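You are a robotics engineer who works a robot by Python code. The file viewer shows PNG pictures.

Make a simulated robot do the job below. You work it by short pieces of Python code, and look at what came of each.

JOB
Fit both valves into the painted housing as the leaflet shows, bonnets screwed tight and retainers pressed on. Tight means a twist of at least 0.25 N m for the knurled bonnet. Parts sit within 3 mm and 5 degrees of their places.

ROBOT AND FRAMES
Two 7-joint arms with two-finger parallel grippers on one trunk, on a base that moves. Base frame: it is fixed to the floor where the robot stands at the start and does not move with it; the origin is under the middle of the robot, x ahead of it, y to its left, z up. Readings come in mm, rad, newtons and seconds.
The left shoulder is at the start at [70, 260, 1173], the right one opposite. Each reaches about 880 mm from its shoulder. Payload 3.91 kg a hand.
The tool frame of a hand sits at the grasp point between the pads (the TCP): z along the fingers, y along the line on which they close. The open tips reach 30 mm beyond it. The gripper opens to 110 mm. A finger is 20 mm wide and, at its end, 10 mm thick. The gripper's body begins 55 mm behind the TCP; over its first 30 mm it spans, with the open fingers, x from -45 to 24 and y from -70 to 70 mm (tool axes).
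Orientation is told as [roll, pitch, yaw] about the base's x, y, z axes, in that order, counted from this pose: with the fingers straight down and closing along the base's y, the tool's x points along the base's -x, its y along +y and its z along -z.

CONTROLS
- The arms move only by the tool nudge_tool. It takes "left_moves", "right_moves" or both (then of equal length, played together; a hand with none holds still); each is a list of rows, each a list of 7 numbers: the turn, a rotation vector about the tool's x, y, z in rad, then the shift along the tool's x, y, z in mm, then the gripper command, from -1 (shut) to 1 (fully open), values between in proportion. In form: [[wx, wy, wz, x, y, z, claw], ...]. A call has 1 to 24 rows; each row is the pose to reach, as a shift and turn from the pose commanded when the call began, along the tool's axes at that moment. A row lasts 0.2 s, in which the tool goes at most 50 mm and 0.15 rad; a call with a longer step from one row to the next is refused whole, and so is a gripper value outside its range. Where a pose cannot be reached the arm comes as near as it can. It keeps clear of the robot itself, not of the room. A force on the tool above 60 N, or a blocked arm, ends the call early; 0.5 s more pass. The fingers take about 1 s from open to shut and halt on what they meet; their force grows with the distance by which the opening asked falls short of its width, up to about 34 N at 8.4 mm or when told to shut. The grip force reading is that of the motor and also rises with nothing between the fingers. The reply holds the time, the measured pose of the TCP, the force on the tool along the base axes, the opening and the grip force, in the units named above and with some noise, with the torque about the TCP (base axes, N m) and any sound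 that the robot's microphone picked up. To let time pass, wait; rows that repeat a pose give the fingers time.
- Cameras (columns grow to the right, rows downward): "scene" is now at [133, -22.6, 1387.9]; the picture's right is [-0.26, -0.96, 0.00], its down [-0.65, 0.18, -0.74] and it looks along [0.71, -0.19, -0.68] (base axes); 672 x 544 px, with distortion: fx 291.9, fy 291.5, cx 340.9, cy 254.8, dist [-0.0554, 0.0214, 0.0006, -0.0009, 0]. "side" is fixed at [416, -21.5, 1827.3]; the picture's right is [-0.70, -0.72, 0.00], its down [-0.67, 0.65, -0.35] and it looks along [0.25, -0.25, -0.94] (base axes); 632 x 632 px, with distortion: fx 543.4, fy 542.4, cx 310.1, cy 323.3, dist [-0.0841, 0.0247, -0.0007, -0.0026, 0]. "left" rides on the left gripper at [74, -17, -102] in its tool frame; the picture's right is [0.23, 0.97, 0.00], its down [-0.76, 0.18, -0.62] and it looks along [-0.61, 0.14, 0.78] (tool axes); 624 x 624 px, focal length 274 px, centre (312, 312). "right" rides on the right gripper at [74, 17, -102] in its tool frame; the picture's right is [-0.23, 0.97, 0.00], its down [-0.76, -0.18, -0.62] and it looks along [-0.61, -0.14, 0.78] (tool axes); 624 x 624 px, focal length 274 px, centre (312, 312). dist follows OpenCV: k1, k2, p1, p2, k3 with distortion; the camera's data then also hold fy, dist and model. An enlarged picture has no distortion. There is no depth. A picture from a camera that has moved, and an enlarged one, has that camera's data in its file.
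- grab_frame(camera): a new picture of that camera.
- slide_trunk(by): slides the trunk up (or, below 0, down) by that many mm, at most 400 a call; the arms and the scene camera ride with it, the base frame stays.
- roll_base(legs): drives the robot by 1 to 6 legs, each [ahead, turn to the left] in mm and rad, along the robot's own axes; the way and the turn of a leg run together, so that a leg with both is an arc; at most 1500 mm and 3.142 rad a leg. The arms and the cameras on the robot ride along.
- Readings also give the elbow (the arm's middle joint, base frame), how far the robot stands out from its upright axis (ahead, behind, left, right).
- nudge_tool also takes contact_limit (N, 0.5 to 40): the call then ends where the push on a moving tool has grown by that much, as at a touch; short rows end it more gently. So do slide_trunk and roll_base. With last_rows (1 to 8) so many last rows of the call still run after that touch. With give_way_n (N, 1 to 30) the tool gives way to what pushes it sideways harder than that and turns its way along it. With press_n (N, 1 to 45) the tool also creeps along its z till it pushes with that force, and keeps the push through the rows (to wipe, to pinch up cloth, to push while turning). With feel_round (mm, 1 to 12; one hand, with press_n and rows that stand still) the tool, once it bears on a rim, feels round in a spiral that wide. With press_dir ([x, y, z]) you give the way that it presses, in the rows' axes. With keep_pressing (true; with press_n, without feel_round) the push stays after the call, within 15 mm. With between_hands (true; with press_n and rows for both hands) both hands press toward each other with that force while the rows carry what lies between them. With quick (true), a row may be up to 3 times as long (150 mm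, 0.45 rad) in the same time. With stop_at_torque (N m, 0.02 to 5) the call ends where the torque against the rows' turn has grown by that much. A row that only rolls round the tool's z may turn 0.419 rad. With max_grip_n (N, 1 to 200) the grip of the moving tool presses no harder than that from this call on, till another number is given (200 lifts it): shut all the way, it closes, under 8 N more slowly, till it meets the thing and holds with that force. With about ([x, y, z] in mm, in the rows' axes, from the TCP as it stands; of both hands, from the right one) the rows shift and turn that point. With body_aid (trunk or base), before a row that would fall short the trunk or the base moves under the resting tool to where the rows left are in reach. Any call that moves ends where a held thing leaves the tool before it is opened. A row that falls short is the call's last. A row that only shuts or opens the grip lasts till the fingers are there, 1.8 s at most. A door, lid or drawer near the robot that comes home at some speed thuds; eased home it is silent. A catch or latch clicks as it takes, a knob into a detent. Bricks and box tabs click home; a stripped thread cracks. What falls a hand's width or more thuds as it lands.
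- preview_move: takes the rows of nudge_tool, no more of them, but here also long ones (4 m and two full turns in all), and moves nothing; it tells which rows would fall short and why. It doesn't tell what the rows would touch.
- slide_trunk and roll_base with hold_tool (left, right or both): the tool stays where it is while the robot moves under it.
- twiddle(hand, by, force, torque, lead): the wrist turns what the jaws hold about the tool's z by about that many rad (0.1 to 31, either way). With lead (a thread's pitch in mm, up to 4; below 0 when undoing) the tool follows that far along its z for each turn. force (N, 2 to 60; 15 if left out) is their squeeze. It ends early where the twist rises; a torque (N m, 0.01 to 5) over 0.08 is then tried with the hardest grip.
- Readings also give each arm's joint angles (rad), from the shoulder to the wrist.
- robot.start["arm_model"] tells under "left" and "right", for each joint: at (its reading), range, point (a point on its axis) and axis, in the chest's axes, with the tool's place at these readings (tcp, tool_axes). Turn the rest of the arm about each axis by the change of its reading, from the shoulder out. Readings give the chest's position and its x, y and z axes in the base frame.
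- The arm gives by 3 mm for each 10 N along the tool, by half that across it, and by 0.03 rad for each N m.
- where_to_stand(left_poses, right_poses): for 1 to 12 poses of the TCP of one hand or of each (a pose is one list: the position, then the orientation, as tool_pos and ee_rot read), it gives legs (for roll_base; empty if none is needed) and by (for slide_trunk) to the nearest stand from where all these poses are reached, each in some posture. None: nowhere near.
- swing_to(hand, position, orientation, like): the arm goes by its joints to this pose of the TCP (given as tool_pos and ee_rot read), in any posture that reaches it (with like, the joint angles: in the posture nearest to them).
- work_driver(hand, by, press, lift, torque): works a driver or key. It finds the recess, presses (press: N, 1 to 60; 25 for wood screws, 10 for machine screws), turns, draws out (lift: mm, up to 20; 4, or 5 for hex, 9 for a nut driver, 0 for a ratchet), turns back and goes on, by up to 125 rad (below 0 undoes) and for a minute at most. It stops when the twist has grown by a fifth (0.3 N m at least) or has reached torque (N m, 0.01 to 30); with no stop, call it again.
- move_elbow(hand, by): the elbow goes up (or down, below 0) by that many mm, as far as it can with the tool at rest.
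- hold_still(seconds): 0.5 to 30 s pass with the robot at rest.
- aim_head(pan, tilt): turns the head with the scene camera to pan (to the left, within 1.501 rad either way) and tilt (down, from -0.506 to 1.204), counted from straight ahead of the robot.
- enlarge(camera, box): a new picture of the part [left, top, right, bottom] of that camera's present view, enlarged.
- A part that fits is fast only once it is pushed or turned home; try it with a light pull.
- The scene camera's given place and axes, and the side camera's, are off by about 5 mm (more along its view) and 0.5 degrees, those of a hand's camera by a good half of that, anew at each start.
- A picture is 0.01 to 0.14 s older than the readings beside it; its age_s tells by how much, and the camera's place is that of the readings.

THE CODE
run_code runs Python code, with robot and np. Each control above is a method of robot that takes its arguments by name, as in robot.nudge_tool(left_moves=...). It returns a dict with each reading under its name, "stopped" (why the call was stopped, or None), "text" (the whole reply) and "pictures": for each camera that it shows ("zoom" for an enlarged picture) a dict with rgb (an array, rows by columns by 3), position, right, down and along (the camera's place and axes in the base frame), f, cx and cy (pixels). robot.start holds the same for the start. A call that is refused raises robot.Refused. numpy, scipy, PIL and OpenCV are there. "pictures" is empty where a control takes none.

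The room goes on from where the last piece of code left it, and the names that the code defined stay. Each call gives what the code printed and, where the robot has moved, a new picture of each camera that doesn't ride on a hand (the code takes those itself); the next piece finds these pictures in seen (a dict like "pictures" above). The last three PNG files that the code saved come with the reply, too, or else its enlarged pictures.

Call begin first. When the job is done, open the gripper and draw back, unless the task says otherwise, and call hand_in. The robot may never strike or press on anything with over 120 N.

Request:
begin()

```text
The code runs in /workdir/runs/start0.
clock: 0.0
left_tool_pos: [379.9, 74.4, 1209.4]
left_ee_rot: [0.0, 0.001, 0.001]
left_wrist_force: [0.2, 0.3, 0.7]
left_moment: [-0.01, -0.01, -0.03]
left_gripper_width: 109.9
left_gripper_force: 0.1
left_joint angles: [2.512, 0.236, -1.728, 1.95, -1.25, 0.871, -2.925]
left_elbow: [293.3, 321.6, 1474.7]
right_tool_pos: [335.4, -192.8, 1218.2]
right_ee_rot: [0.004, -0.003, 0.0]
right_wrist_force: [-0.1, -0.4, -0.3]
right_moment: [-0.01, -0.01, 0.0]
right_gripper_width: 110.3
right_gripper_force: 0.1
right_joint angles: [2.505, 0.567, -1.555, 2.227, -1.459, 0.935, -2.988]
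right_elbow: [266.9, -435.3, 1443.5]
trunk travel left (down, up): [-683.0, 257.0]
robot x, y, heading: [-0.6, -1.7, -0.004]
stands out: [429.0, 284.0, 381.0, 500.0]
chest position: [-0.3, 0.6, 1173.9]
chest axes: [[1.0, 0.0, -0.0001], [0.0, 1.0, 0.0001], [0.0001, -0.0001, 1.0]]
head pan, tilt: [-0.265, 0.742]
at 0 s; pictures: scene, side
```

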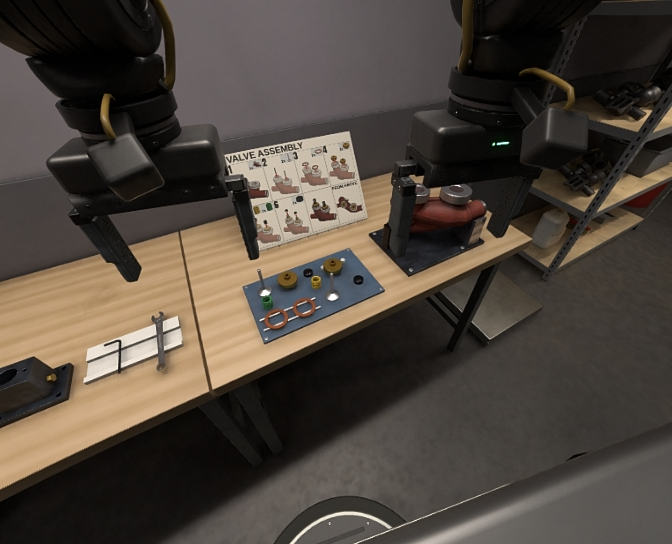

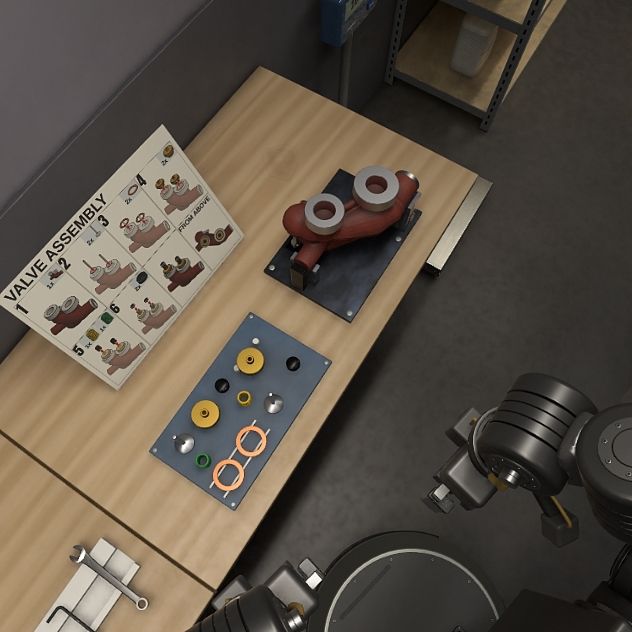

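```python
from PIL import Image
import cv2
def save(p,name):
    Image.fromarray(np.asarray(p['rgb']).astype(np.uint8)).save(name)
r=robot.enlarge(camera='side',box=[0,120,270,390]); save(r['pictures']['zoom'],'a.png'); print(r['text']); print({k:v for k,v in r['pictures']['zoom'].items() if k!='rgb'}, r['pictures']['zoom']['rgb'].shape)
r=robot.enlarge(camera='scene',box=[220,120,375,260]); save(r['pictures']['zoom'],'b.png')
r=robot.enlarge(camera='side',box=[140,305,350,515]); save(r['pictures']['zoom'],'c.png')
print(robot.start.keys()); print(robot.start['arm_model'])
```

```text
2.26 times; it has an f, cx and cy of its own
{'position': array([ 416. ,  -21.5, 1827.3]), 'right': array([-0.6977, -0.7164,  0.    ]), 'down': array([-0.6706,  0.6531, -0.3518]), 'along': array([ 0.252 , -0.2455, -0.9361]), 'f': 1229.0, 'cx': 722.7, 'cy': 476.0, 'age_s': 0.128} (632, 632, 3)
dict_keys(['stopped', 'text', 'clock', 'left_tool_pos', 'left_ee_rot', 'left_wrist_force', 'left_moment', 'left_gripper_width', 'left_gripper_force', 'left_joint angles', 'left_elbow', 'right_tool_pos', 'right_ee_rot', 'right_wrist_force', 'right_moment', 'right_gripper_width', 'right_gripper_force', 'right_joint angles', 'right_elbow', 'trunk travel left (down, up)', 'robot x, y, heading', 'stands out', 'chest position', 'chest axes', 'head pan, tilt', 'pictures', 'arm_model'])
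{'left': {'at': [2.51188, 0.2351, -1.72805, 1.94901, -1.24948, 0.87109, -2.9243], 'range': [[-1.15192, 2.96706], [-0.40143, 2.56563], [-2.56563, 2.56563], [0.03491, 2.51327], [-1.46608, 1.46608], [-2.00713, 2.00713], [-3.00197, 3.00197]], 'point': [[69.8, 187.9, 0.1], [69.8, 260.2, 0.1], [134.8, 286.7, 89.3], [294.6, 318.6, 300.4], [321.6, 87.2, 277.0], [379.5, 74.4, 227.1], [379.5, 74.4, 172.1]], 'axis': [[0.0, -1.0, 0.0001], [-0.8083, 0.0, 0.5888], [-0.5726, -0.233, -0.786], [0.7768, 0.1522, -0.611], [-0.6289, 0.1381, -0.7651], [0.2149, 0.9766, -0.0004], [-0.0002, 0.0004, 1.0]], 'slides': [False, False, False, False, False, False, False], 'tcp': [379.6, 74.4, 37.1], 'tool_axes': [[-1.0, -0.0006, -0.0002], [-0.0006, 1.0, -0.0004], [0.0002, -0.0004, -1.0]]}, 'right': {'at': [2.5042, 0.56723, -1.55439, 2.22634, -1.45997, 0.93567, -2.98835], 'range': [[-1.15192, 2.96706], [-0.40143, 2.56563], [-2.56563, 2.56563], [0.03491, 2.51327], [-1.46608, 1.46608], [-2.00713, 2.00713], [-3.00197, 3.00197]], 'point': [[69.8, -187.7, 0.1], [69.8, -260.1, 0.1], [126.8, -321.1, 77.1], [269.2, -437.2, 270.3], [272.8, -203.3, 280.6], [334.6, -193.7, 234.8], [334.7, -193.6, 179.8]], 'axis': [[0.0, -1.0, 0.0001], [0.8037, 0.0, -0.595], [0.5018, -0.5373, 0.6779], [-0.8088, -0.0137, 0.5879], [0.5847, 0.0882, 0.8065], [-0.152, 0.9884, 0.0022], [0.0021, 0.0025, -1.0]], 'slides': [False, False, False, False, False, False, False], 'tcp': [335.0, -193.3, 44.8], 'tool_axes': [[-1.0, 0.0007, -0.0021], [0.0007, 1.0, 0.0025], [0.0021, 0.0025, -1.0]]}}
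at 0 s; pictures: a.png, b.png, c.png
```

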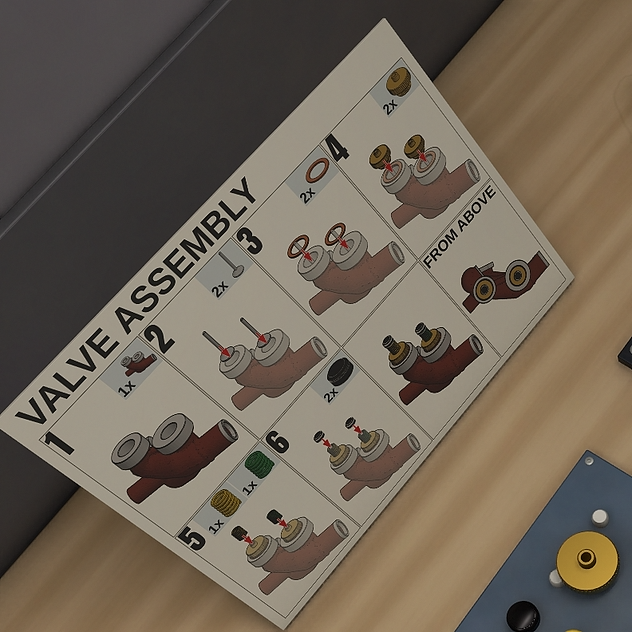

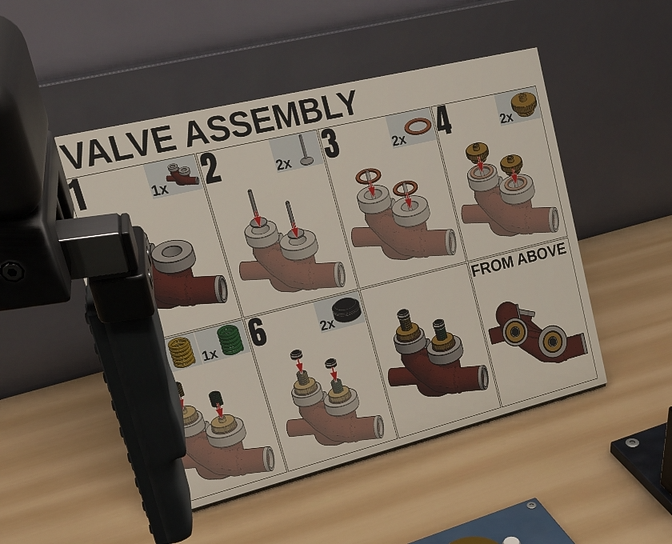

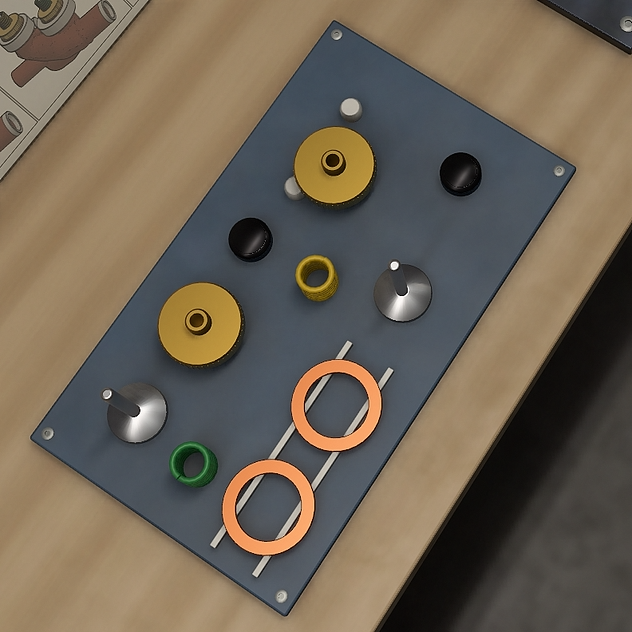

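```python
r=robot.enlarge(camera='side',box=[60,290,170,400]); save(r['pictures']['zoom'],'a.png'); print(r['text'])
r=robot.enlarge(camera='side',box=[145,190,250,295]); save(r['pictures']['zoom'],'b.png')
r=robot.enlarge(camera='side',box=[260,150,430,320]); save(r['pictures']['zoom'],'c.png')
```

```text
5.58 times; it has an f, cx and cy of its own
at 0 s; pictures: a.png, b.png, c.png
```

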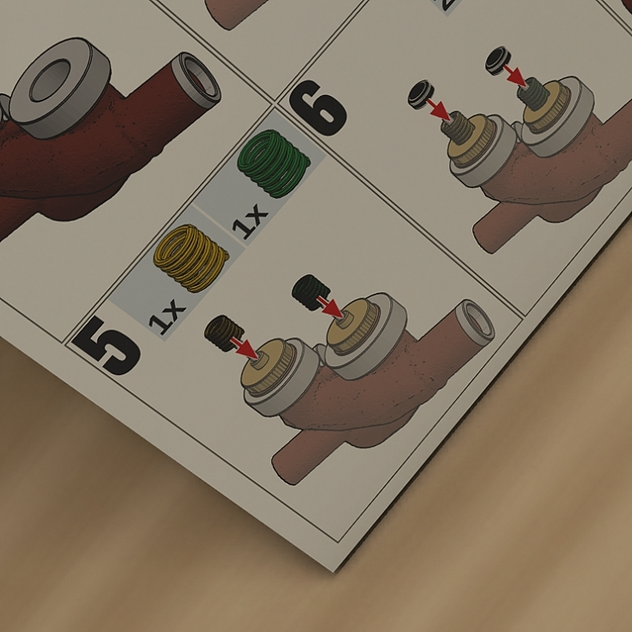

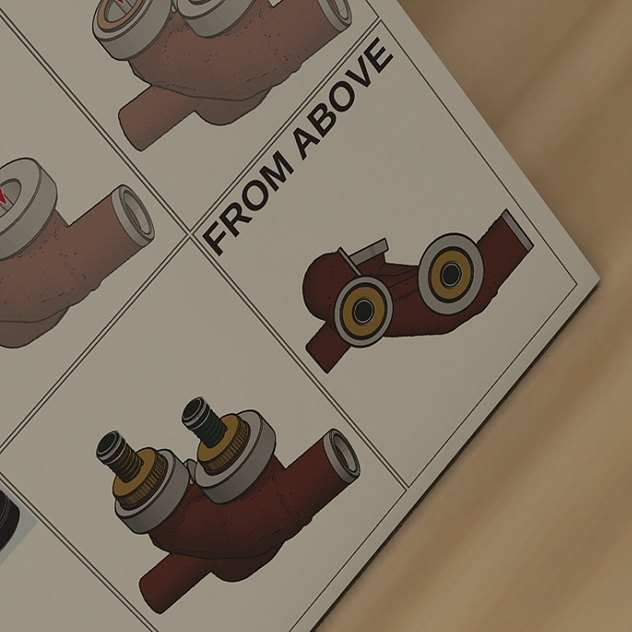

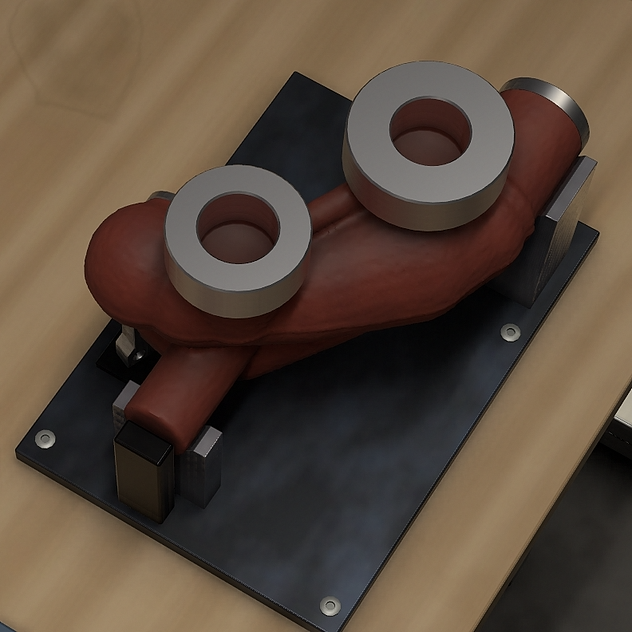

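```python
from scipy.spatial.transform import Rotation as Rot
def ray(p,u,v):
    f=p.get('fx',p['f']); fy=p.get('fy',f)
    if p.get('dist') is not None:
        K=np.array([[f,0,p['cx']],[0,fy,p['cy']],[0,0,1.]])
        x,y=cv2.undistortPoints(np.array([[[u,v]]],float),K,np.array(p['dist'],float))[0,0]
    else:
        x=(u-p['cx'])/f; y=(v-p['cy'])/fy
    d=np.array(p['along'])+x*np.array(p['right'])+y*np.array(p['down'])
    return np.array(p['position'],float), d/np.linalg.norm(d)
def proj(p,X):
    X=np.atleast_2d(np.array(X,float))-np.array(p['position'])
    c=np.stack([X@np.array(p['right']),X@np.array(p['down']),X@np.array(p['along'])],1)
    f=p.get('fx',p['f']); fy=p.get('fy',f)
    x=c[:,0]/c[:,2]; y=c[:,1]/c[:,2]
    if p.get('dist') is not None:
        k1,k2,p1,p2,k3=p['dist']; r2=x*x+y*y; g=1+k1*r2+k2*r2*r2+k3*r2**3
        x,y=x*g+2*p1*x*y+p2*(r2+2*x*x), y*g+p1*(r2+2*y*y)+2*p2*x*y
    return np.stack([p['cx']+f*x,p['cy']+fy*y],1)
def onz(p,u,v,z):
    o,d=ray(p,u,v); return o+d*(z-o[2])/d[2]
def tri(obs):
    A=np.zeros((3,3));b=np.zeros(3);rs=[]
    for p,u,v in obs:
        o,d=ray(p,u,v); M=np.eye(3)-np.outer(d,d); A+=M;b+=M@o; rs.append((o,M))
    X=np.linalg.solve(A,b); return X,[round(float(np.linalg.norm(M@(X-o))),2) for o,M in rs]
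np.set_printoptions(precision=2,suppress=True,linewidth=160)
S=robot.start['pictures']
for k in S: print(k,{a:b for a,b in S[k].items() if a!='rgb'})
z1=robot.enlarge(camera='scene',box=[235,225,395,355])['pictures']['zoom']; save(z1,'a.png')
z2=robot.enlarge(camera='scene',box=[360,165,510,285])['pictures']['zoom']; save(z2,'b.png')
z3=robot.enlarge(camera='side',box=[140,305,350,515])['pictures']['zoom']
z4=robot.enlarge(camera='side',box=[260,150,430,320])['pictures']['zoom']
```

```text
scene {'position': array([ 133. ,  -22.6, 1387.9]), 'right': array([-0.26, -0.96,  0.  ]), 'down': array([-0.65,  0.18, -0.74]), 'along': array([ 0.71, -0.19, -0.68]), 'f': 291.9, 'cx': 340.9, 'cy': 254.8, 'fy': 291.5, 'dist': array([-0.06,  0.02,  0.  , -0.  ,  0.  ]), 'model': 'radial', 'age_s': 0.112}
right {'position': array([ 262.2, -176.4, 1319.9]), 'right': array([0.23, 0.97, 0.  ]), 'down': array([ 0.76, -0.18,  0.62]), 'along': array([ 0.61, -0.14, -0.78]), 'f': 274.3, 'cx': 312.0, 'cy': 312.0, 'age_s': 0.107}
left {'position': array([ 305.4,   56.9, 1312.3]), 'right': array([-0.23,  0.97, -0.  ]), 'down': array([0.76, 0.18, 0.62]), 'along': array([ 0.61,  0.14, -0.78]), 'f': 274.3, 'cx': 312.0, 'cy': 312.0, 'age_s': 0.126}
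side {'position': array([ 416. ,  -21.5, 1827.3]), 'right': array([-0.7 , -0.72,  0.  ]), 'down': array([-0.67,  0.65, -0.35]), 'along': array([ 0.25, -0.25, -0.94]), 'f': 543.4, 'cx': 310.1, 'cy': 323.3, 'fy': 542.4, 'dist': array([-0.08,  0.02, -0.  , -0.  ,  0.  ]), 'model': 'radial', 'age_s': 0.128}
at 0 s; pictures: a.png, b.png
```

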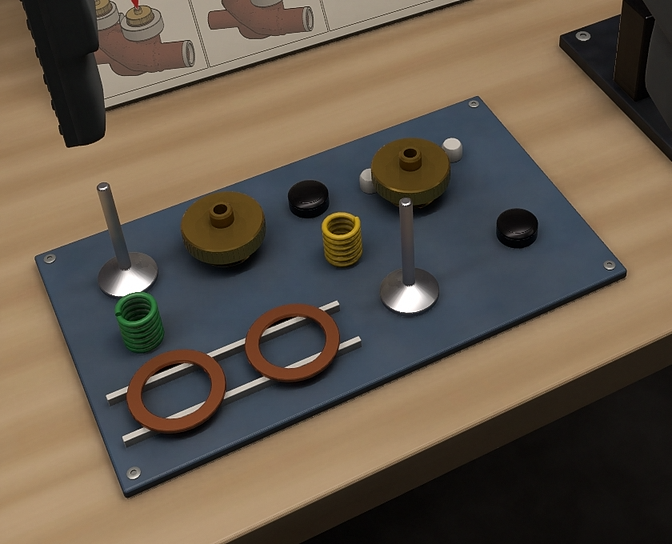

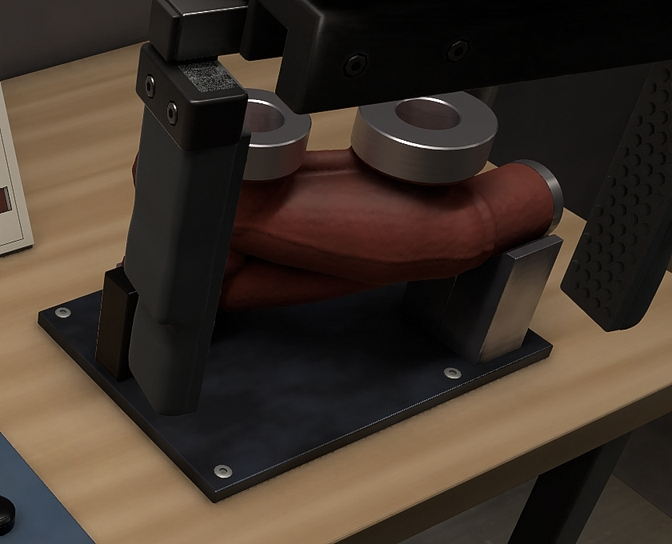

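```python
pts={'screwA':((49,258),(47,433)),'screwB':((474,103),(336,34)),'screwC':((609,265),(558,171)),'screwD':((133,472),(281,596)),
'valve1top':((103,186),(107,394)),'valve2top':((405,201),(394,265)),
'bon1top':((221,209),(198,319)),'bon2top':((410,153),(333,160)),
'ret1':((308,192),(249,238)),'ret2':((517,222),(460,173)),
'yel':((342,223),(315,273)),'grn':((136,306),(190,462)),
'gask1':((176,389),(268,507)),'gask2':((292,342),(336,405)),'peg':((452,145),(350,106))}
for k,(a,b) in pts.items(): print(k,*tri([(z1,*a),(z3,*b)]))
pts={'bossR':((427,114),(430,130)),'bossL':((250,117),(238,228)),'s1':((62,313),(44,438)),'s2':((223,470),(330,605)),'s3':((452,373),(510,332))}
for k,(a,b) in pts.items(): print(k,*tri([(z2,*a),(z4,*b)]))
L=robot.grab_frame(camera='left')['pictures']['left']; save(L,'a.png')
R=robot.grab_frame(camera='right')['pictures']['right']; save(R,'b.png')
```

```text
screwA [722.35  95.8  771.83] [2.37, 2.37]
screwB [ 795.9  -223.03  774.62] [3.07, 3.07]
screwC [ 615.44 -264.08  775.27] [3.08, 3.08]
screwD [541.99  53.67 772.9 ] [2.24, 2.24]
valve1top [689.87  45.79 859.45] [2.54, 2.54]
valve2top [ 627.07 -129.69  861.61] [2.44, 2.44]
bon1top [700.05 -21.95 809.99] [2.31, 2.31]
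bon2top [ 717.94 -154.37  811.2 ] [2.51, 2.51]
ret1 [724.42 -81.93 785.65] [2.95, 2.95]
ret2 [ 658.49 -213.16  786.74] [3.03, 3.03]
yel [671.18 -96.21 805.47] [2.98, 2.98]
grn [636.86  39.32 804.76] [2.54, 2.54]
gask1 [586.49  23.55 781.47] [2.47, 2.47]
gask2 [603.73 -49.63 780.34] [2.52, 2.52]
peg [ 746.9  -192.38  782.81] [2.65, 2.65]
bossR [ 760.77 -535.21  966.56] [2.28, 2.28]
bossL [ 788.73 -423.72  965.73] [1.73, 1.73]
s1 [ 848.32 -330.17  777.33] [2.68, 2.68]
s2 [ 656.26 -373.38  782.1 ] [2.85, 2.85]
s3 [ 703.49 -575.8   781.96] [2.91, 2.91]
at 0 s; pictures: a.png, b.png
```

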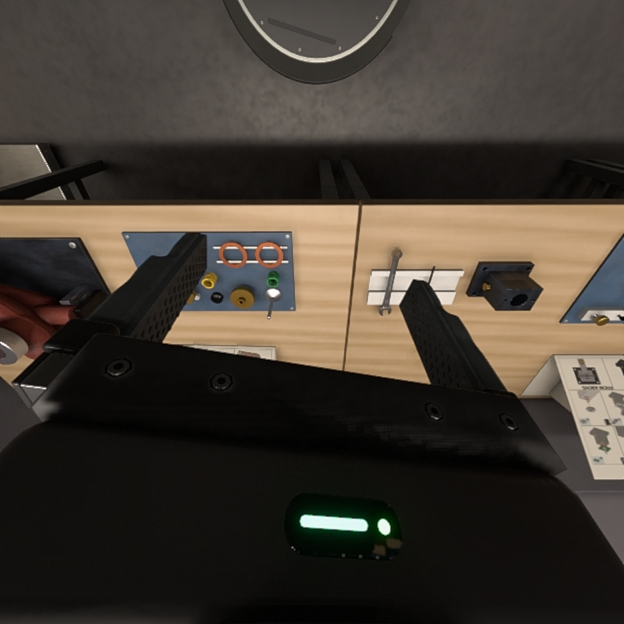

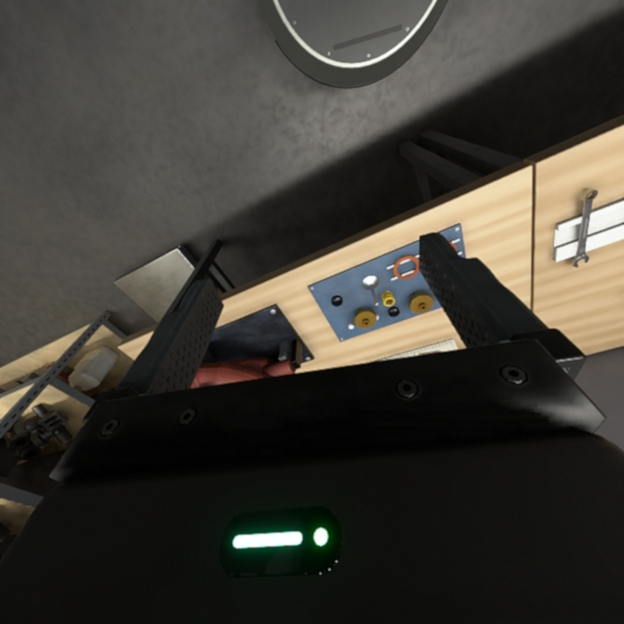

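```python
r=robot.aim_head(pan=-0.9,tilt=0.8); print(r['text']); print(r['pictures'].keys())
P=robot.grab_frame(camera='scene')['pictures']['scene']; save(P,'a.png')
n=np.array([0.974,0.226,0]); t=np.array([-0.226,0.974,0])
sd=S['side']
for uv in [(478,178),(215,590),(262,66),(360,365)]:
    X=onz(sd,*uv,768); print(uv,X,X@n,X@t)
for uv in [(492,183),(440,270),(485,130),(388,80),(500,590),(400,532)]:
    X=onz(sd,*uv,30); print(uv,X,X@n,X@t)
```

```text
clock: 1.4
left_tool_pos: [379.9, 74.4, 1209.4]
left_ee_rot: [0.0, 0.001, 0.001]
left_wrist_force: [0.3, 0.1, -0.3]
left_moment: [0.01, 0.01, 0.02]
left_gripper_width: 109.9
left_gripper_force: 0.1
left_joint angles: [2.512, 0.236, -1.728, 1.95, -1.25, 0.871, -2.925]
left_elbow: [293.3, 321.6, 1474.7]
right_tool_pos: [335.4, -192.8, 1218.2]
right_ee_rot: [0.004, -0.003, 0.0]
right_wrist_force: [-0.2, 0.7, -0.1]
right_moment: [0.03, -0.02, 0.02]
right_gripper_width: 110.3
right_gripper_force: 0.1
right_joint angles: [2.505, 0.567, -1.555, 2.227, -1.459, 0.935, -2.988]
right_elbow: [266.9, -435.3, 1443.5]
trunk travel left (down, up): [-683.0, 257.0]
robot x, y, heading: [-0.6, -1.7, -0.004]
stands out: [429.0, 284.0, 381.0, 500.0]
chest position: [-0.3, 0.6, 1173.9]
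chest axes: [[1.0, 0.0, -0.0001], [0.0, 1.0, 0.0001], [0.0001, -0.0001, 1.0]]
head pan, tilt: [-0.901, 0.801]
dict_keys([])
(478, 178) [ 687.13 -838.35  768.  ] 479.79688018252733 -971.847659261174
(215, 590) [453.21 178.85 768.  ] 481.8470528857573 71.77707180738898
(262, 66) [1298.19 -708.12  768.  ] 1104.4056044773847 -983.1017009730836
(360, 365) [ 565.72 -308.68  768.  ] 481.2469196256676 -428.50352552888216
(492, 183) [  821.83 -1430.12    30.  ] 477.2503872258639 -1578.6703202523229
(440, 270) [ 715.66 -983.88   30.  ] 474.69872800228035 -1120.0429636430104
(485, 130) [ 1007.87 -1619.56    30.  ] 615.646455859799 -1805.2259008073734
(388, 80) [ 1472.84 -1525.3     30.  ] 1089.8238551582635 -1818.5036853649178
(500, 590) [-134.04 -300.38   30.  ] -198.4417839750099 -262.2785203311753
(400, 532) [ 201.91 -207.05   30.  ] 149.8651308327462 -247.29718212040058
at 1 s; pictures: scene, side, a.png
```

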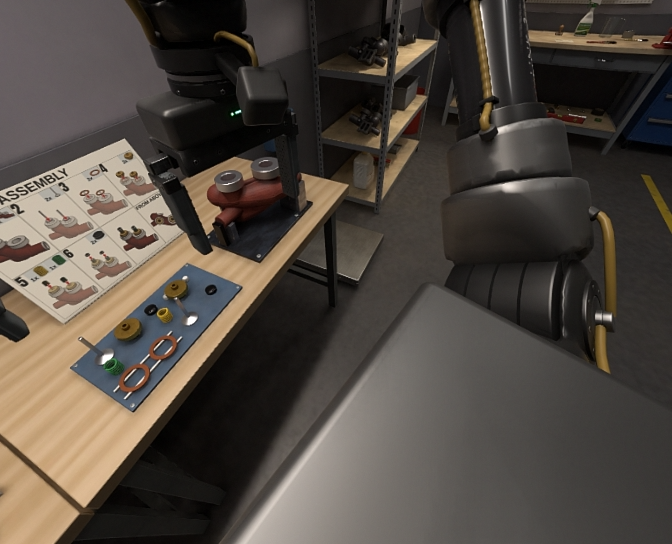

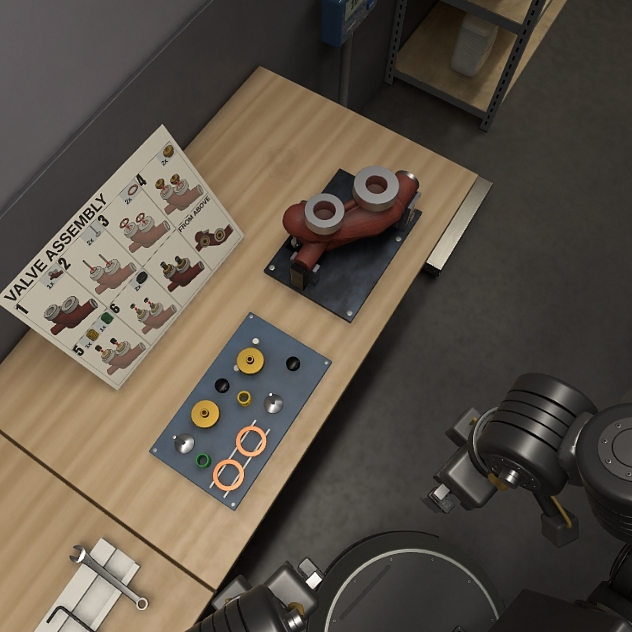

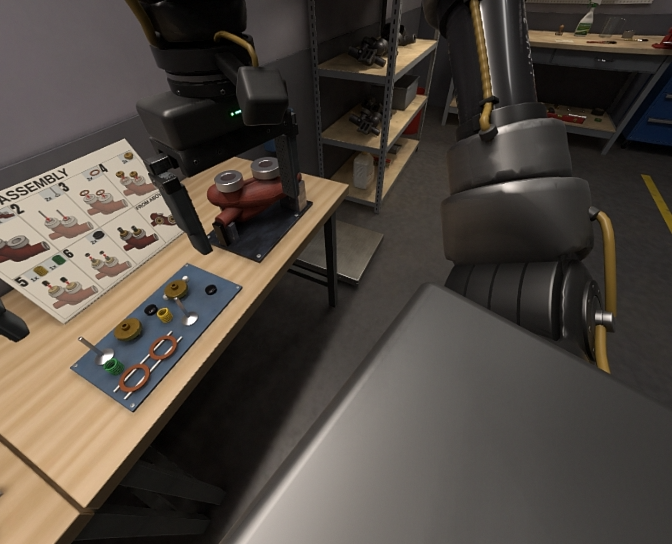

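```python
AM=robot.start['arm_model']
R0=np.diag([-1.,1.,-1.])
def Rrpy(e): return Rot.from_euler('xyz',e).as_matrix()@R0
def rpy(Rm): return Rot.from_matrix(Rm@R0.T).as_euler('xyz')
def fk(h,q,full=False):
    m=AM[h]; Rm=np.eye(3); p=np.zeros(3); P=[];A=[]
    for i in range(7):
        a=np.array(m['axis'][i]); a=a/np.linalg.norm(a); c=np.array(m['point'][i])
        P.append(Rm@c+p);A.append(Rm@a)
        Ri=Rot.from_rotvec(a*(q[i]-m['at'][i])).as_matrix()
        p=p+Rm@(c-Ri@c); Rm=Rm@Ri
    X=Rm@np.array(m['tcp'])+p; RT=Rm@np.array(m['tool_axes']).T
    return (X,RT,np.array(P),np.array(A)) if full else (X,RT)
def ik(h,X,RT,q0,it=80,marg=0.05):
    rg=np.array(AM[h]['range']); q=np.array(q0,float)
    for k in range(it):
        x,r,P,A=fk(h,q,True)
        e=np.r_[(X-x)/300,Rot.from_matrix(RT@r.T).as_rotvec()]
        if np.linalg.norm(e)<1e-3: return q,True
        J=np.vstack([np.cross(A,x-P).T/300,A.T])
        act=np.ones(7,bool)
        for _ in range(3):
            Ja=J*act
            dq=Ja.T@np.linalg.solve(Ja@Ja.T+0.003*np.eye(6),e)
            bad=((q<=rg[:,0]+marg+1e-6)&(dq<0))|((q>=rg[:,1]-marg-1e-6)&(dq>0))
            if not bad.any(): break
            act&=~bad
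        s=np.abs(dq).max(); 
        if s>0.3: dq*=0.3/s
        q=np.clip(q+dq,rg[:,0]+marg,rg[:,1]-marg)
    return q,False
rng=np.random.default_rng(0)
for h in ['right']:
  for X in [[450,-260,-200],[450,-50,-200],[450,-500,-200],[520,100,-250],[450,-260,-50]]:
    for yaw in [0,1.57,3.14,-1.57]:
        q,ok=ik(h,np.array(X,float),Rrpy([0,0,yaw]),np.array(AM[h]['at'])*np.array([1,1,1,1,1,1,0]))
        print(X,yaw,ok,q,fk(h,q,True)[2][3].round())
hd=0.228
poses=[[690,46,830,0,0,hd],[586,23,790,0,0,hd],[658,-213,790,0,0,hd],[760,-535,1000,0,0,hd],[789,-424,1000,0,0,hd],[760,-535,1120,0,0,hd],[789,-424,1120,0,0,hd]]
print(robot.where_to_stand(right_poses=poses)['text'])
print(robot.where_to_stand(left_poses=poses)['text'])
```

```text
[450, -260, -200] 0 False [ 2.34  0.35 -2.52  2.28 -0.74  0.17 -2.95] [ 347. -373.  234.]
[450, -260, -200] 1.57 True [ 1.94  0.69 -1.87  2.14 -1.37  0.21  1.43] [ 363. -478.  105.]
[450, -260, -200] 3.14 True [ 1.93  0.69 -1.85  2.14 -1.38  0.21 -0.14] [ 363. -478.  102.]
[450, -260, -200] -1.57 True [ 1.95  0.69 -1.87  2.14 -1.37  0.21 -1.71] [ 363. -477.  106.]
[450, -50, -200] 0 True [ 1.98  0.12 -1.89  1.92 -1.18  0.29 -2.92] [ 422. -276.  140.]
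[450, -50, -200] 1.57 True [ 1.91  0.14 -1.79  1.91 -1.3   0.25  1.77] [ 430. -282.  118.]
[450, -50, -200] 3.14 True [ 1.92  0.13 -1.81  1.91 -1.27  0.26  0.21] [ 428. -281.  123.]
[450, -50, -200] -1.57 True [ 1.94  0.13 -1.85  1.92 -1.23  0.27 -1.36] [ 426. -279.  131.]
[450, -500, -200] 0 False [ 2.3   0.75 -2.52  2.46 -1.23 -0.15 -2.95] [ 302. -505.  174.]
[450, -500, -200] 1.57 True [ 2.28  1.09 -2.39  1.83 -1.33  0.26  0.65] [ 232. -585.  110.]
[450, -500, -200] 3.14 True [ 2.3   1.08 -2.41  1.84 -1.32  0.26 -0.92] [ 232. -584.  114.]
[450, -500, -200] -1.57 True [ 2.29  1.09 -2.39  1.84 -1.33  0.26 -2.49] [ 232. -585.  111.]
[520, 100, -250] 0 False [ 1.98 -0.35 -2.25  1.31 -0.82  0.56 -2.95] [ 396. -107.  120.]
[520, 100, -250] 1.57 True [ 1.78 -0.33 -1.92  1.11 -1.28  0.36  1.45] [ 413. -111.   63.]
[520, 100, -250] 3.14 True [ 1.82 -0.33 -1.99  1.14 -1.2   0.42 -0.07] [ 410. -109.   74.]
[520, 100, -250] -1.57 True [ 1.87 -0.35 -2.08  1.17 -1.1   0.49 -1.58] [ 405. -106.   88.]
[450, -260, -50] 0 False [ 2.72  0.35 -2.52  2.21 -0.69  0.58 -2.95] [ 241. -374.  319.]
[450, -260, -50] 1.57 True [ 2.34  0.64 -1.93  2.03 -1.42  0.6   1.33] [ 308. -461.  216.]
[450, -260, -50] 3.14 True [ 2.35  0.63 -1.94  2.03 -1.41  0.6  -0.24] [ 308. -461.  217.]
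[450, -260, -50] -1.57 True [ 2.34  0.63 -1.94  2.03 -1.41  0.6  -1.81] [ 308. -461.  217.]
legs: [[225.0, 0.0]]
by: 0.0
legs: [[0.0, -0.983], [540.8, 0.0], [0.0, 0.983]]
by: 0.0
at 1 s; pictures: scene, side
```

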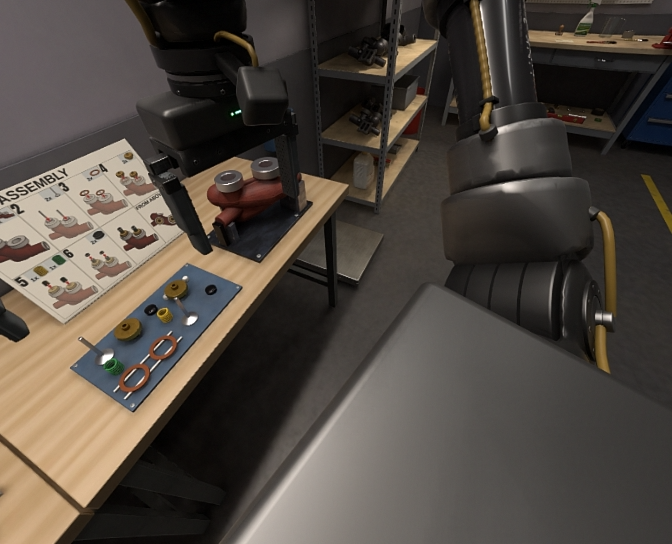

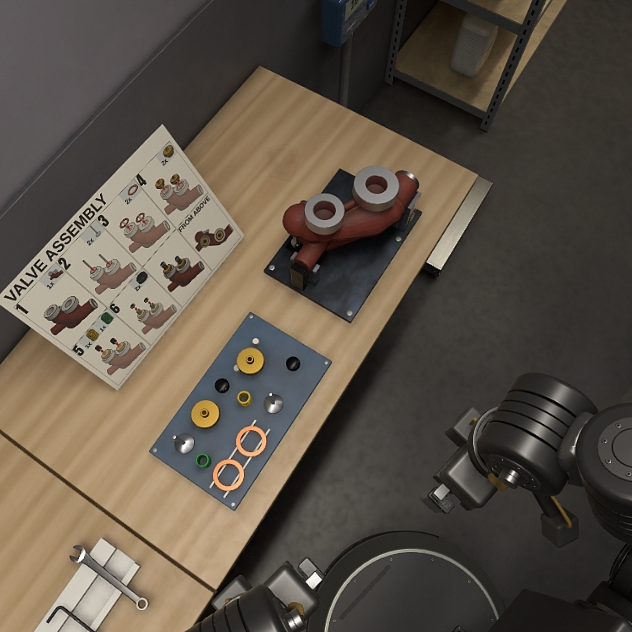

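```python
for uv in [(118,390),(243,237)]:
    X=onz(sd,*uv,768); print(uv,X,X@n,X@t)
r=robot.roll_base(legs=[[0,-1.086],[640,0],[0,1.318]]); print(r['text'])
r=robot.aim_head(pan=0.25,tilt=0.85)
```

```text
(118, 390) [867.34  77.07 768.  ] 862.2094400126638 -120.95358409632011
(243, 237) [ 951.97 -335.74  768.  ] 851.3384525159428 -542.1527543816061
clock: 11.1
left_tool_pos: [649.1, -400.7, 1209.4]
left_ee_rot: [0.0, -0.001, 0.231]
left_wrist_force: [-0.4, 0.2, -0.6]
left_moment: [0.0, -0.01, -0.03]
left_gripper_width: 109.9
left_gripper_force: 0.1
left_joint angles: [2.512, 0.236, -1.728, 1.948, -1.251, 0.871, -2.927]
left_elbow: [507.3, -181.1, 1474.5]
right_tool_pos: [666.0, -671.1, 1218.1]
right_ee_rot: [0.003, -0.002, 0.23]
right_wrist_force: [-0.5, -0.2, 0.4]
right_moment: [0.0, 0.02, 0.01]
right_gripper_width: 110.3
right_gripper_force: 0.0
right_joint angles: [2.505, 0.567, -1.552, 2.225, -1.463, 0.937, -2.988]
right_elbow: [660.4, -925.1, 1445.0]
trunk travel left (down, up): [-683.0, 257.0]
robot x, y, heading: [294.6, -560.5, 0.229]
stands out: [429.0, 284.0, 381.0, 501.0]
chest position: [296.8, -560.7, 1173.4]
chest axes: [[0.9733, 0.2295, 0.0], [-0.2295, 0.9733, 0.0004], [0.0001, -0.0004, 1.0]]
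head pan, tilt: [-0.901, 0.801]
at 13 s; pictures: scene, side
```

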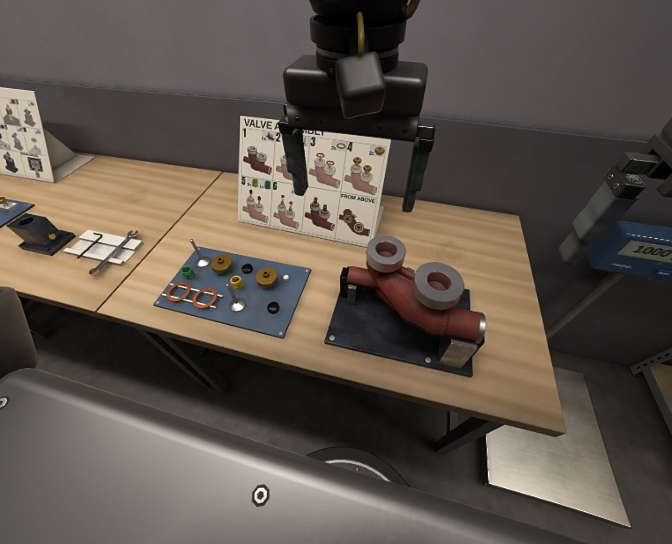

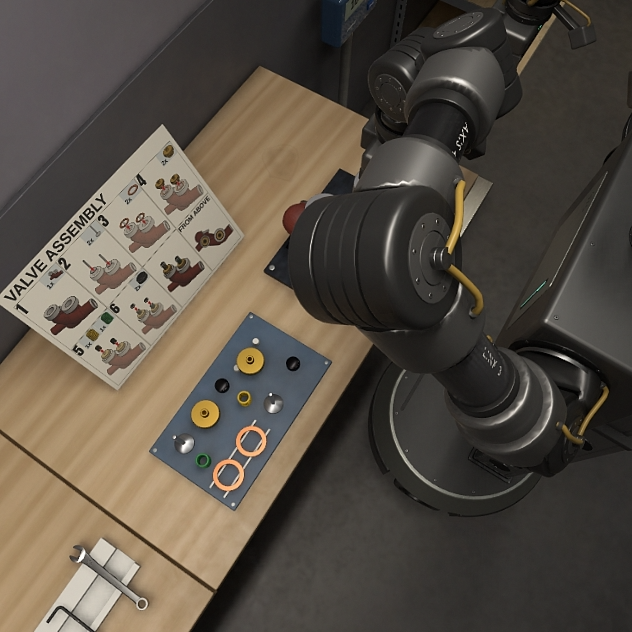

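```python
def zoom(cam,box,name=None):
    p=robot.enlarge(camera=cam,box=[float(b) for b in box])['pictures']['zoom']
    if name: save(p,name)
    return p
def grab(cam,name=None):
    p=robot.grab_frame(camera=cam)['pictures'][cam]
    if name: save(p,name)
    return p
y1=zoom('scene',[235,160,350,250],'a.png')
y2=zoom('scene',[355,228,475,325],'b.png')
y3=zoom('scene',[155,225,300,340],'c.png')
```

```text
at 13 s; pictures: a.png, b.png, c.png
```

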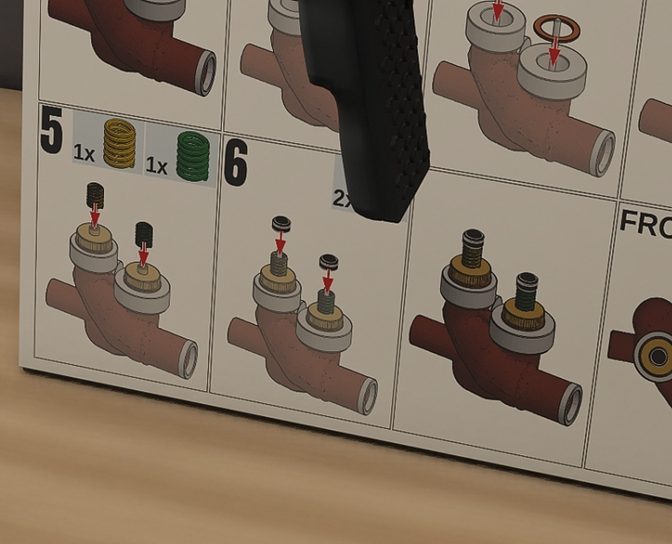

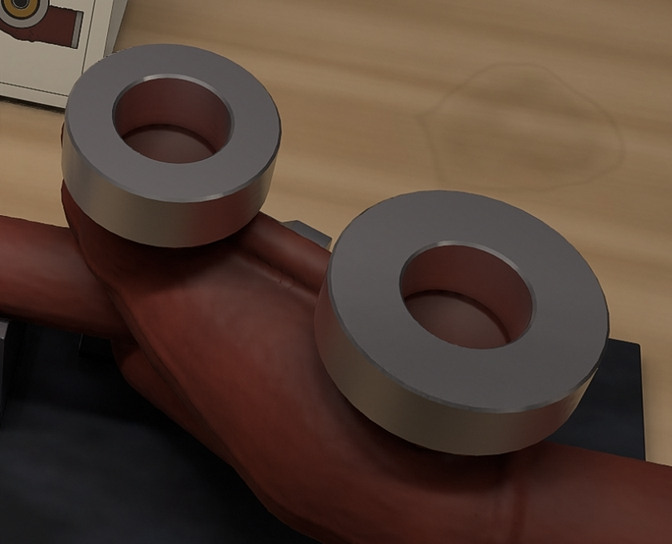

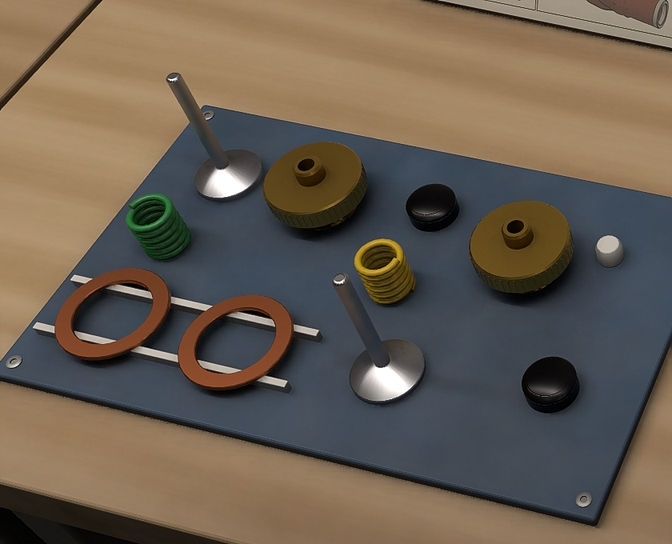

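```python
hd=0.229
n=np.array([np.cos(hd),np.sin(hd),0]); t=np.array([-np.sin(hd),np.cos(hd),0]); ez=np.array([0,0,1.])
st=robot.hold_still(seconds=0.5)
G={'left':1.0,'right':1.0}
def pos(h='left'): return np.array(st[h+'_tool_pos'],float)
def ori(h='left'): return Rrpy(st[h+'_ee_rot'])
def Rd(yaw): return Rrpy([0,0,hd+yaw])
def gw(w): return float(np.clip(w/55.-1,-1,1))
def brief(h='left'):
    print(h,'pos',pos(h),'rot',np.round(st[h+'_ee_rot'],3).tolist(),'F',st[h+'_wrist_force'],'M',st[h+'_moment'],'w',st[h+'_gripper_width'],'gf',st[h+'_gripper_force'],'stop',st['stopped'])
def extra(r):
    keys=('clock','left_','right_','trunk travel','robot x','stands out','chest ','head pan')
    s=[l for l in r['text'].split('\n') if not l.startswith(keys)]
    if s: print('  >>',' | '.join(s))
def nudge(h,rows,**kw):
    global st
    st=robot.nudge_tool(**{h+'_moves':[[float(x) for x in r] for r in rows]},**kw); extra(st); return st
def mkrows(h,X,Rm,g,step,rstep):
    Rc=ori(h); d=Rc.T@(np.array(X,float)-pos(h)); w=Rot.from_matrix(Rc.T@Rm).as_rotvec() if Rm is not None else np.zeros(3)
    N=int(max(1,np.ceil(np.linalg.norm(d)/step),np.ceil(np.linalg.norm(w)/rstep)))
    return [np.r_[w*(i+1)/N,d*(i+1)/N,g] for i in range(N)]
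def move(h,X,Rm=None,g=None,step=25,rstep=0.12,fix=0,quiet=False,**kw):
    if g is not None: G[h]=g
    for k in range(12):
        rows=mkrows(h,X,Rm,G[h],step,rstep)
        nudge(h,rows[:24],**kw)
        if st['stopped'] or len(rows)<=24: break
    for k in range(fix):
        if st['stopped']: break
        e=np.linalg.norm(np.array(X)-pos(h)); a=0 if Rm is None else Rot.from_matrix(ori(h).T@Rm).magnitude()
        if e<0.25 and a<0.003: break
        nudge(h,mkrows(h,X,Rm,G[h],step,rstep),**kw)
    if not quiet: brief(h)
    return st
def prev(h,X,Rm=None):
    rows=mkrows(h,X,Rm,G[h],50,0.15)
    if len(rows)>24: rows=[rows[int(i)] for i in np.linspace(0,len(rows)-1,24)]
    r=robot.preview_move(**{h+'_moves':[list(map(float,x)) for x in rows]}); print(r['text'])
def still(s=0.5):
    global st
    st=robot.hold_still(seconds=s); extra(st); return st
def grip(h,g,nrows=1,**kw):
    G[h]=g; nudge(h,[[0,0,0,0,0,0,g]]*nrows,**kw); brief(h)
def NT(a,b,z): return a*n+b*t+z*ez
def nt(X): X=np.array(X); return np.array([X@n,X@t,X[2]])
print(nt(pos('right')),nt(pos('left')),nt(st['chest position']))
prev('right',NT(540,-1000,1200),Rd(-1.5))
prev('left',pos('left'),Rd(1.57))
```

```text
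[ 496.32 -804.57 1218.  ] [ 541.43 -537.44 1209.3 ] [ 161.86 -613.05 1173.3 ]
every row is in reach
every row is in reach
at 13 s; pictures: scene, side
```

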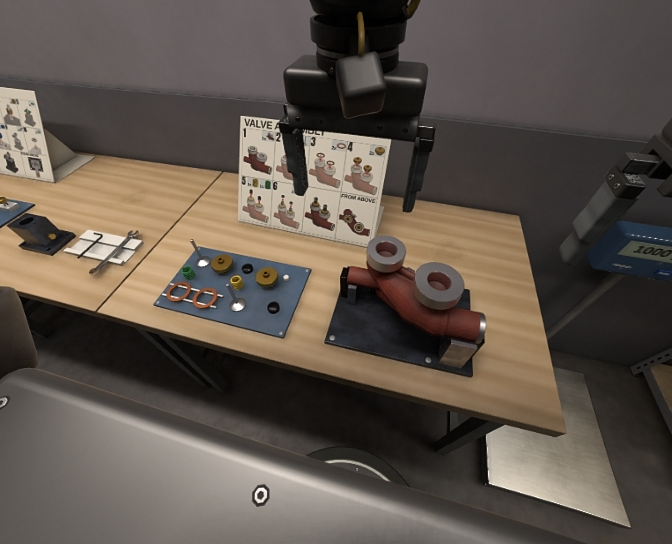

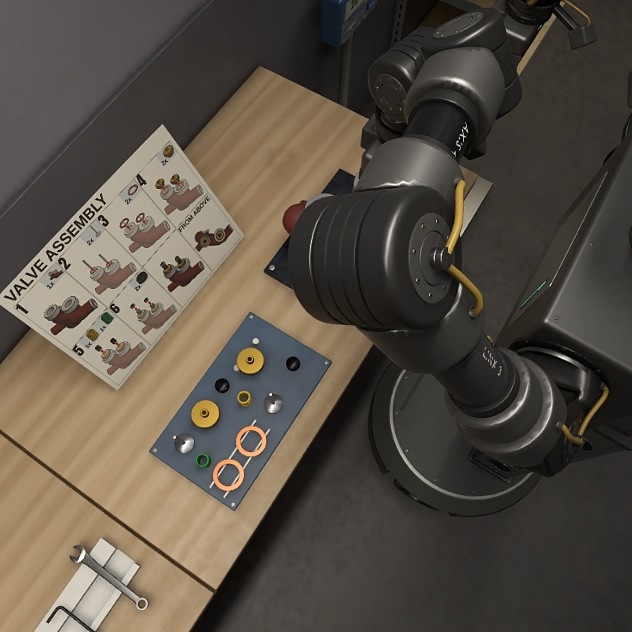

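```python
move('right',NT(560,-1000,1200),Rd(-1.5))
move('left',NT(600,-560,1190),Rd(1.6))
move('left',NT(645,-640,1080),Rd(np.pi),fix=1)
print(st['left_joint angles'],st['right_joint angles'],st['chest position'])
c1=grab('left','a.png')
```

```text
>> right joints allow a turn about the tool's z of: [5.236, -0.698]
right pos [ 770.7 -847.2 1202. ] rot [0.002, -0.002, -1.273] F [-0.5, -0.8, 0.9] M [0.04, 0.01, -0.01] w 110.3 gf 0.0 stop None
  >> left joints allow a turn about the tool's z of: [1.745, -4.538]
left pos [ 711.7 -411.5 1191.1] rot [0.002, -0.003, 1.829] F [0.2, -0.8, -0.1] M [0.0, -0.06, 0.03] w 109.9 gf 0.0 stop None
  >> left joints allow a turn about the tool's z of: [3.491, -2.967]
  >> left joints allow a turn about the tool's z of: [3.316, -2.967]
left pos [ 774.4 -476.3 1079.2] rot [0.004, -0.007, -2.919] F [0.4, 0.9, -0.6] M [0.01, -0.02, 0.01] w 109.9 gf 0.0 stop None
[2.187, -0.089, -1.901, 1.532, -1.201, 0.634, 0.059] [2.824, 0.775, -2.382, 1.99, -1.478, 0.792, -2.32] [294.7, -560.9, 1173.5]
at 24 s; pictures: scene, side, a.png
```

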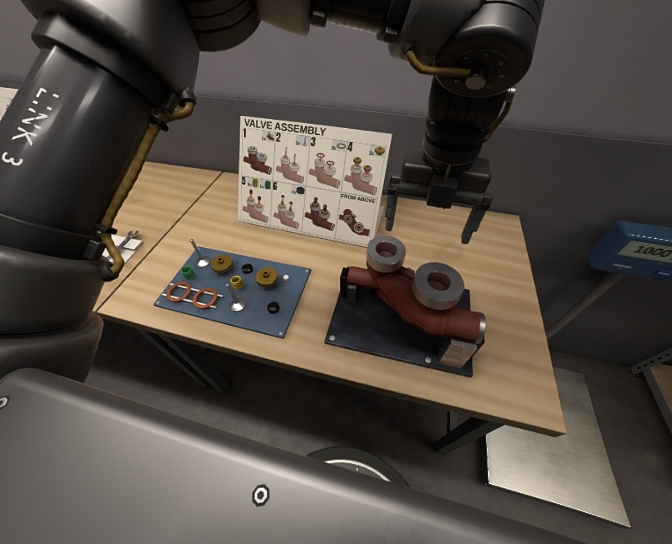

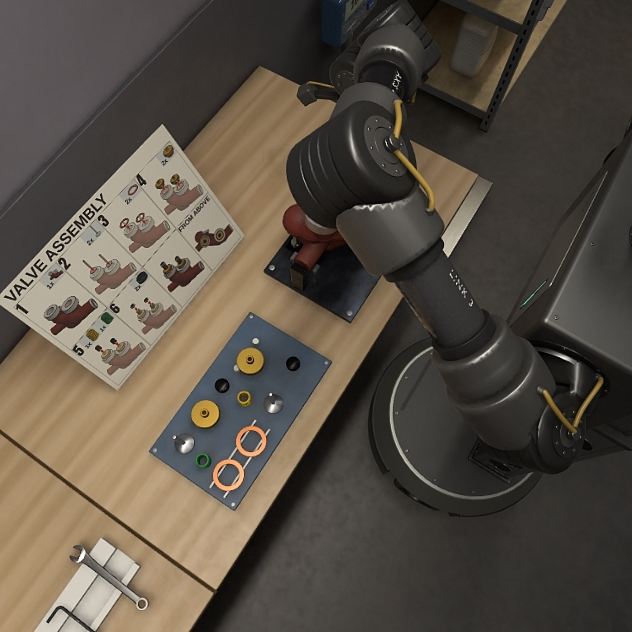

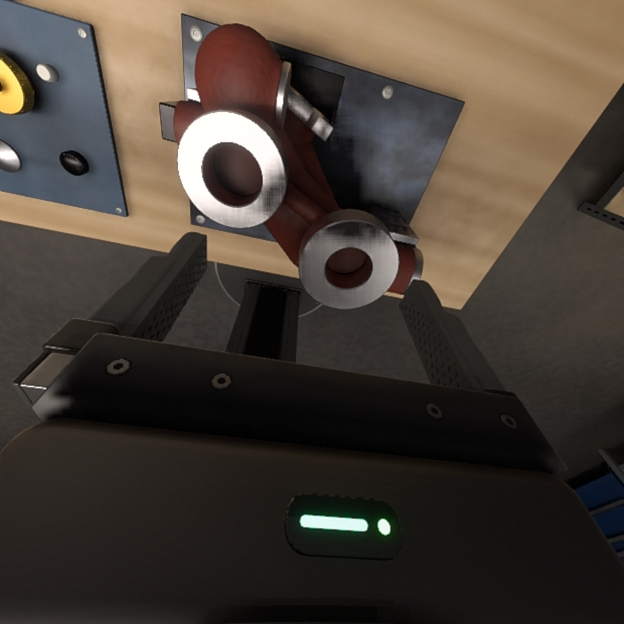

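```python
y1=zoom('scene',[236,112,398,250],'a.png')
def zat(cam,X,half,name=None,p=None):
    p=p or grab(cam); u,v=proj(p,X)[0]; H,W=p['rgb'].shape[:2]; hx=half*W/H
    u=np.clip(u,hx,W-hx); v=np.clip(v,half,H-half)
    z=zoom(cam,[u-hx,v-half,u+hx,v+half],name)
    z['cam']=cam
    if cam in('left','right'): z['tcp']=pos(cam); z['R']=ori(cam)
    return z
BL=np.array([789,-424,966.]); BR=np.array([761,-535,966.])
a=zat('left',BL,70,'b.png'); b=zat('left',BR,70,'c.png')
print({k:v for k,v in a.items() if k!='rgb'})
for i in range(4): still(); print(pos(),st['left_ee_rot'], grab('left')['position'])
```

```text
{'position': array([ 842. , -442.4, 1182.9]), 'right': array([ 0.44, -0.9 ,  0.  ]), 'down': array([-0.7 , -0.34,  0.63]), 'along': array([-0.56, -0.28, -0.78]), 'f': 1222.5, 'cx': 565.2, 'cy': 974.8, 'age_s': 0.101, 'cam': 'left', 'tcp': array([ 774.4, -476.3, 1079.2]), 'R': array([[ 0.98,  0.22, -0.01],
       [ 0.22, -0.98, -0.01],
       [-0.01,  0.  , -1.  ]])}
[ 774.4 -476.6 1079.1] [0.004, -0.007, -2.919] [ 841.9 -442.6 1182.8]
[ 774.4 -476.6 1079.1] [0.004, -0.007, -2.919] [ 841.9 -442.6 1182.8]
[ 774.4 -476.6 1079.1] [0.004, -0.007, -2.919] [ 841.9 -442.6 1182.9]
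[ 774.4 -476.6 1079.1] [0.004, -0.007, -2.919] [ 841.9 -442.6 1182.9]
at 26 s; pictures: scene, side, a.png, b.png, c.png
```

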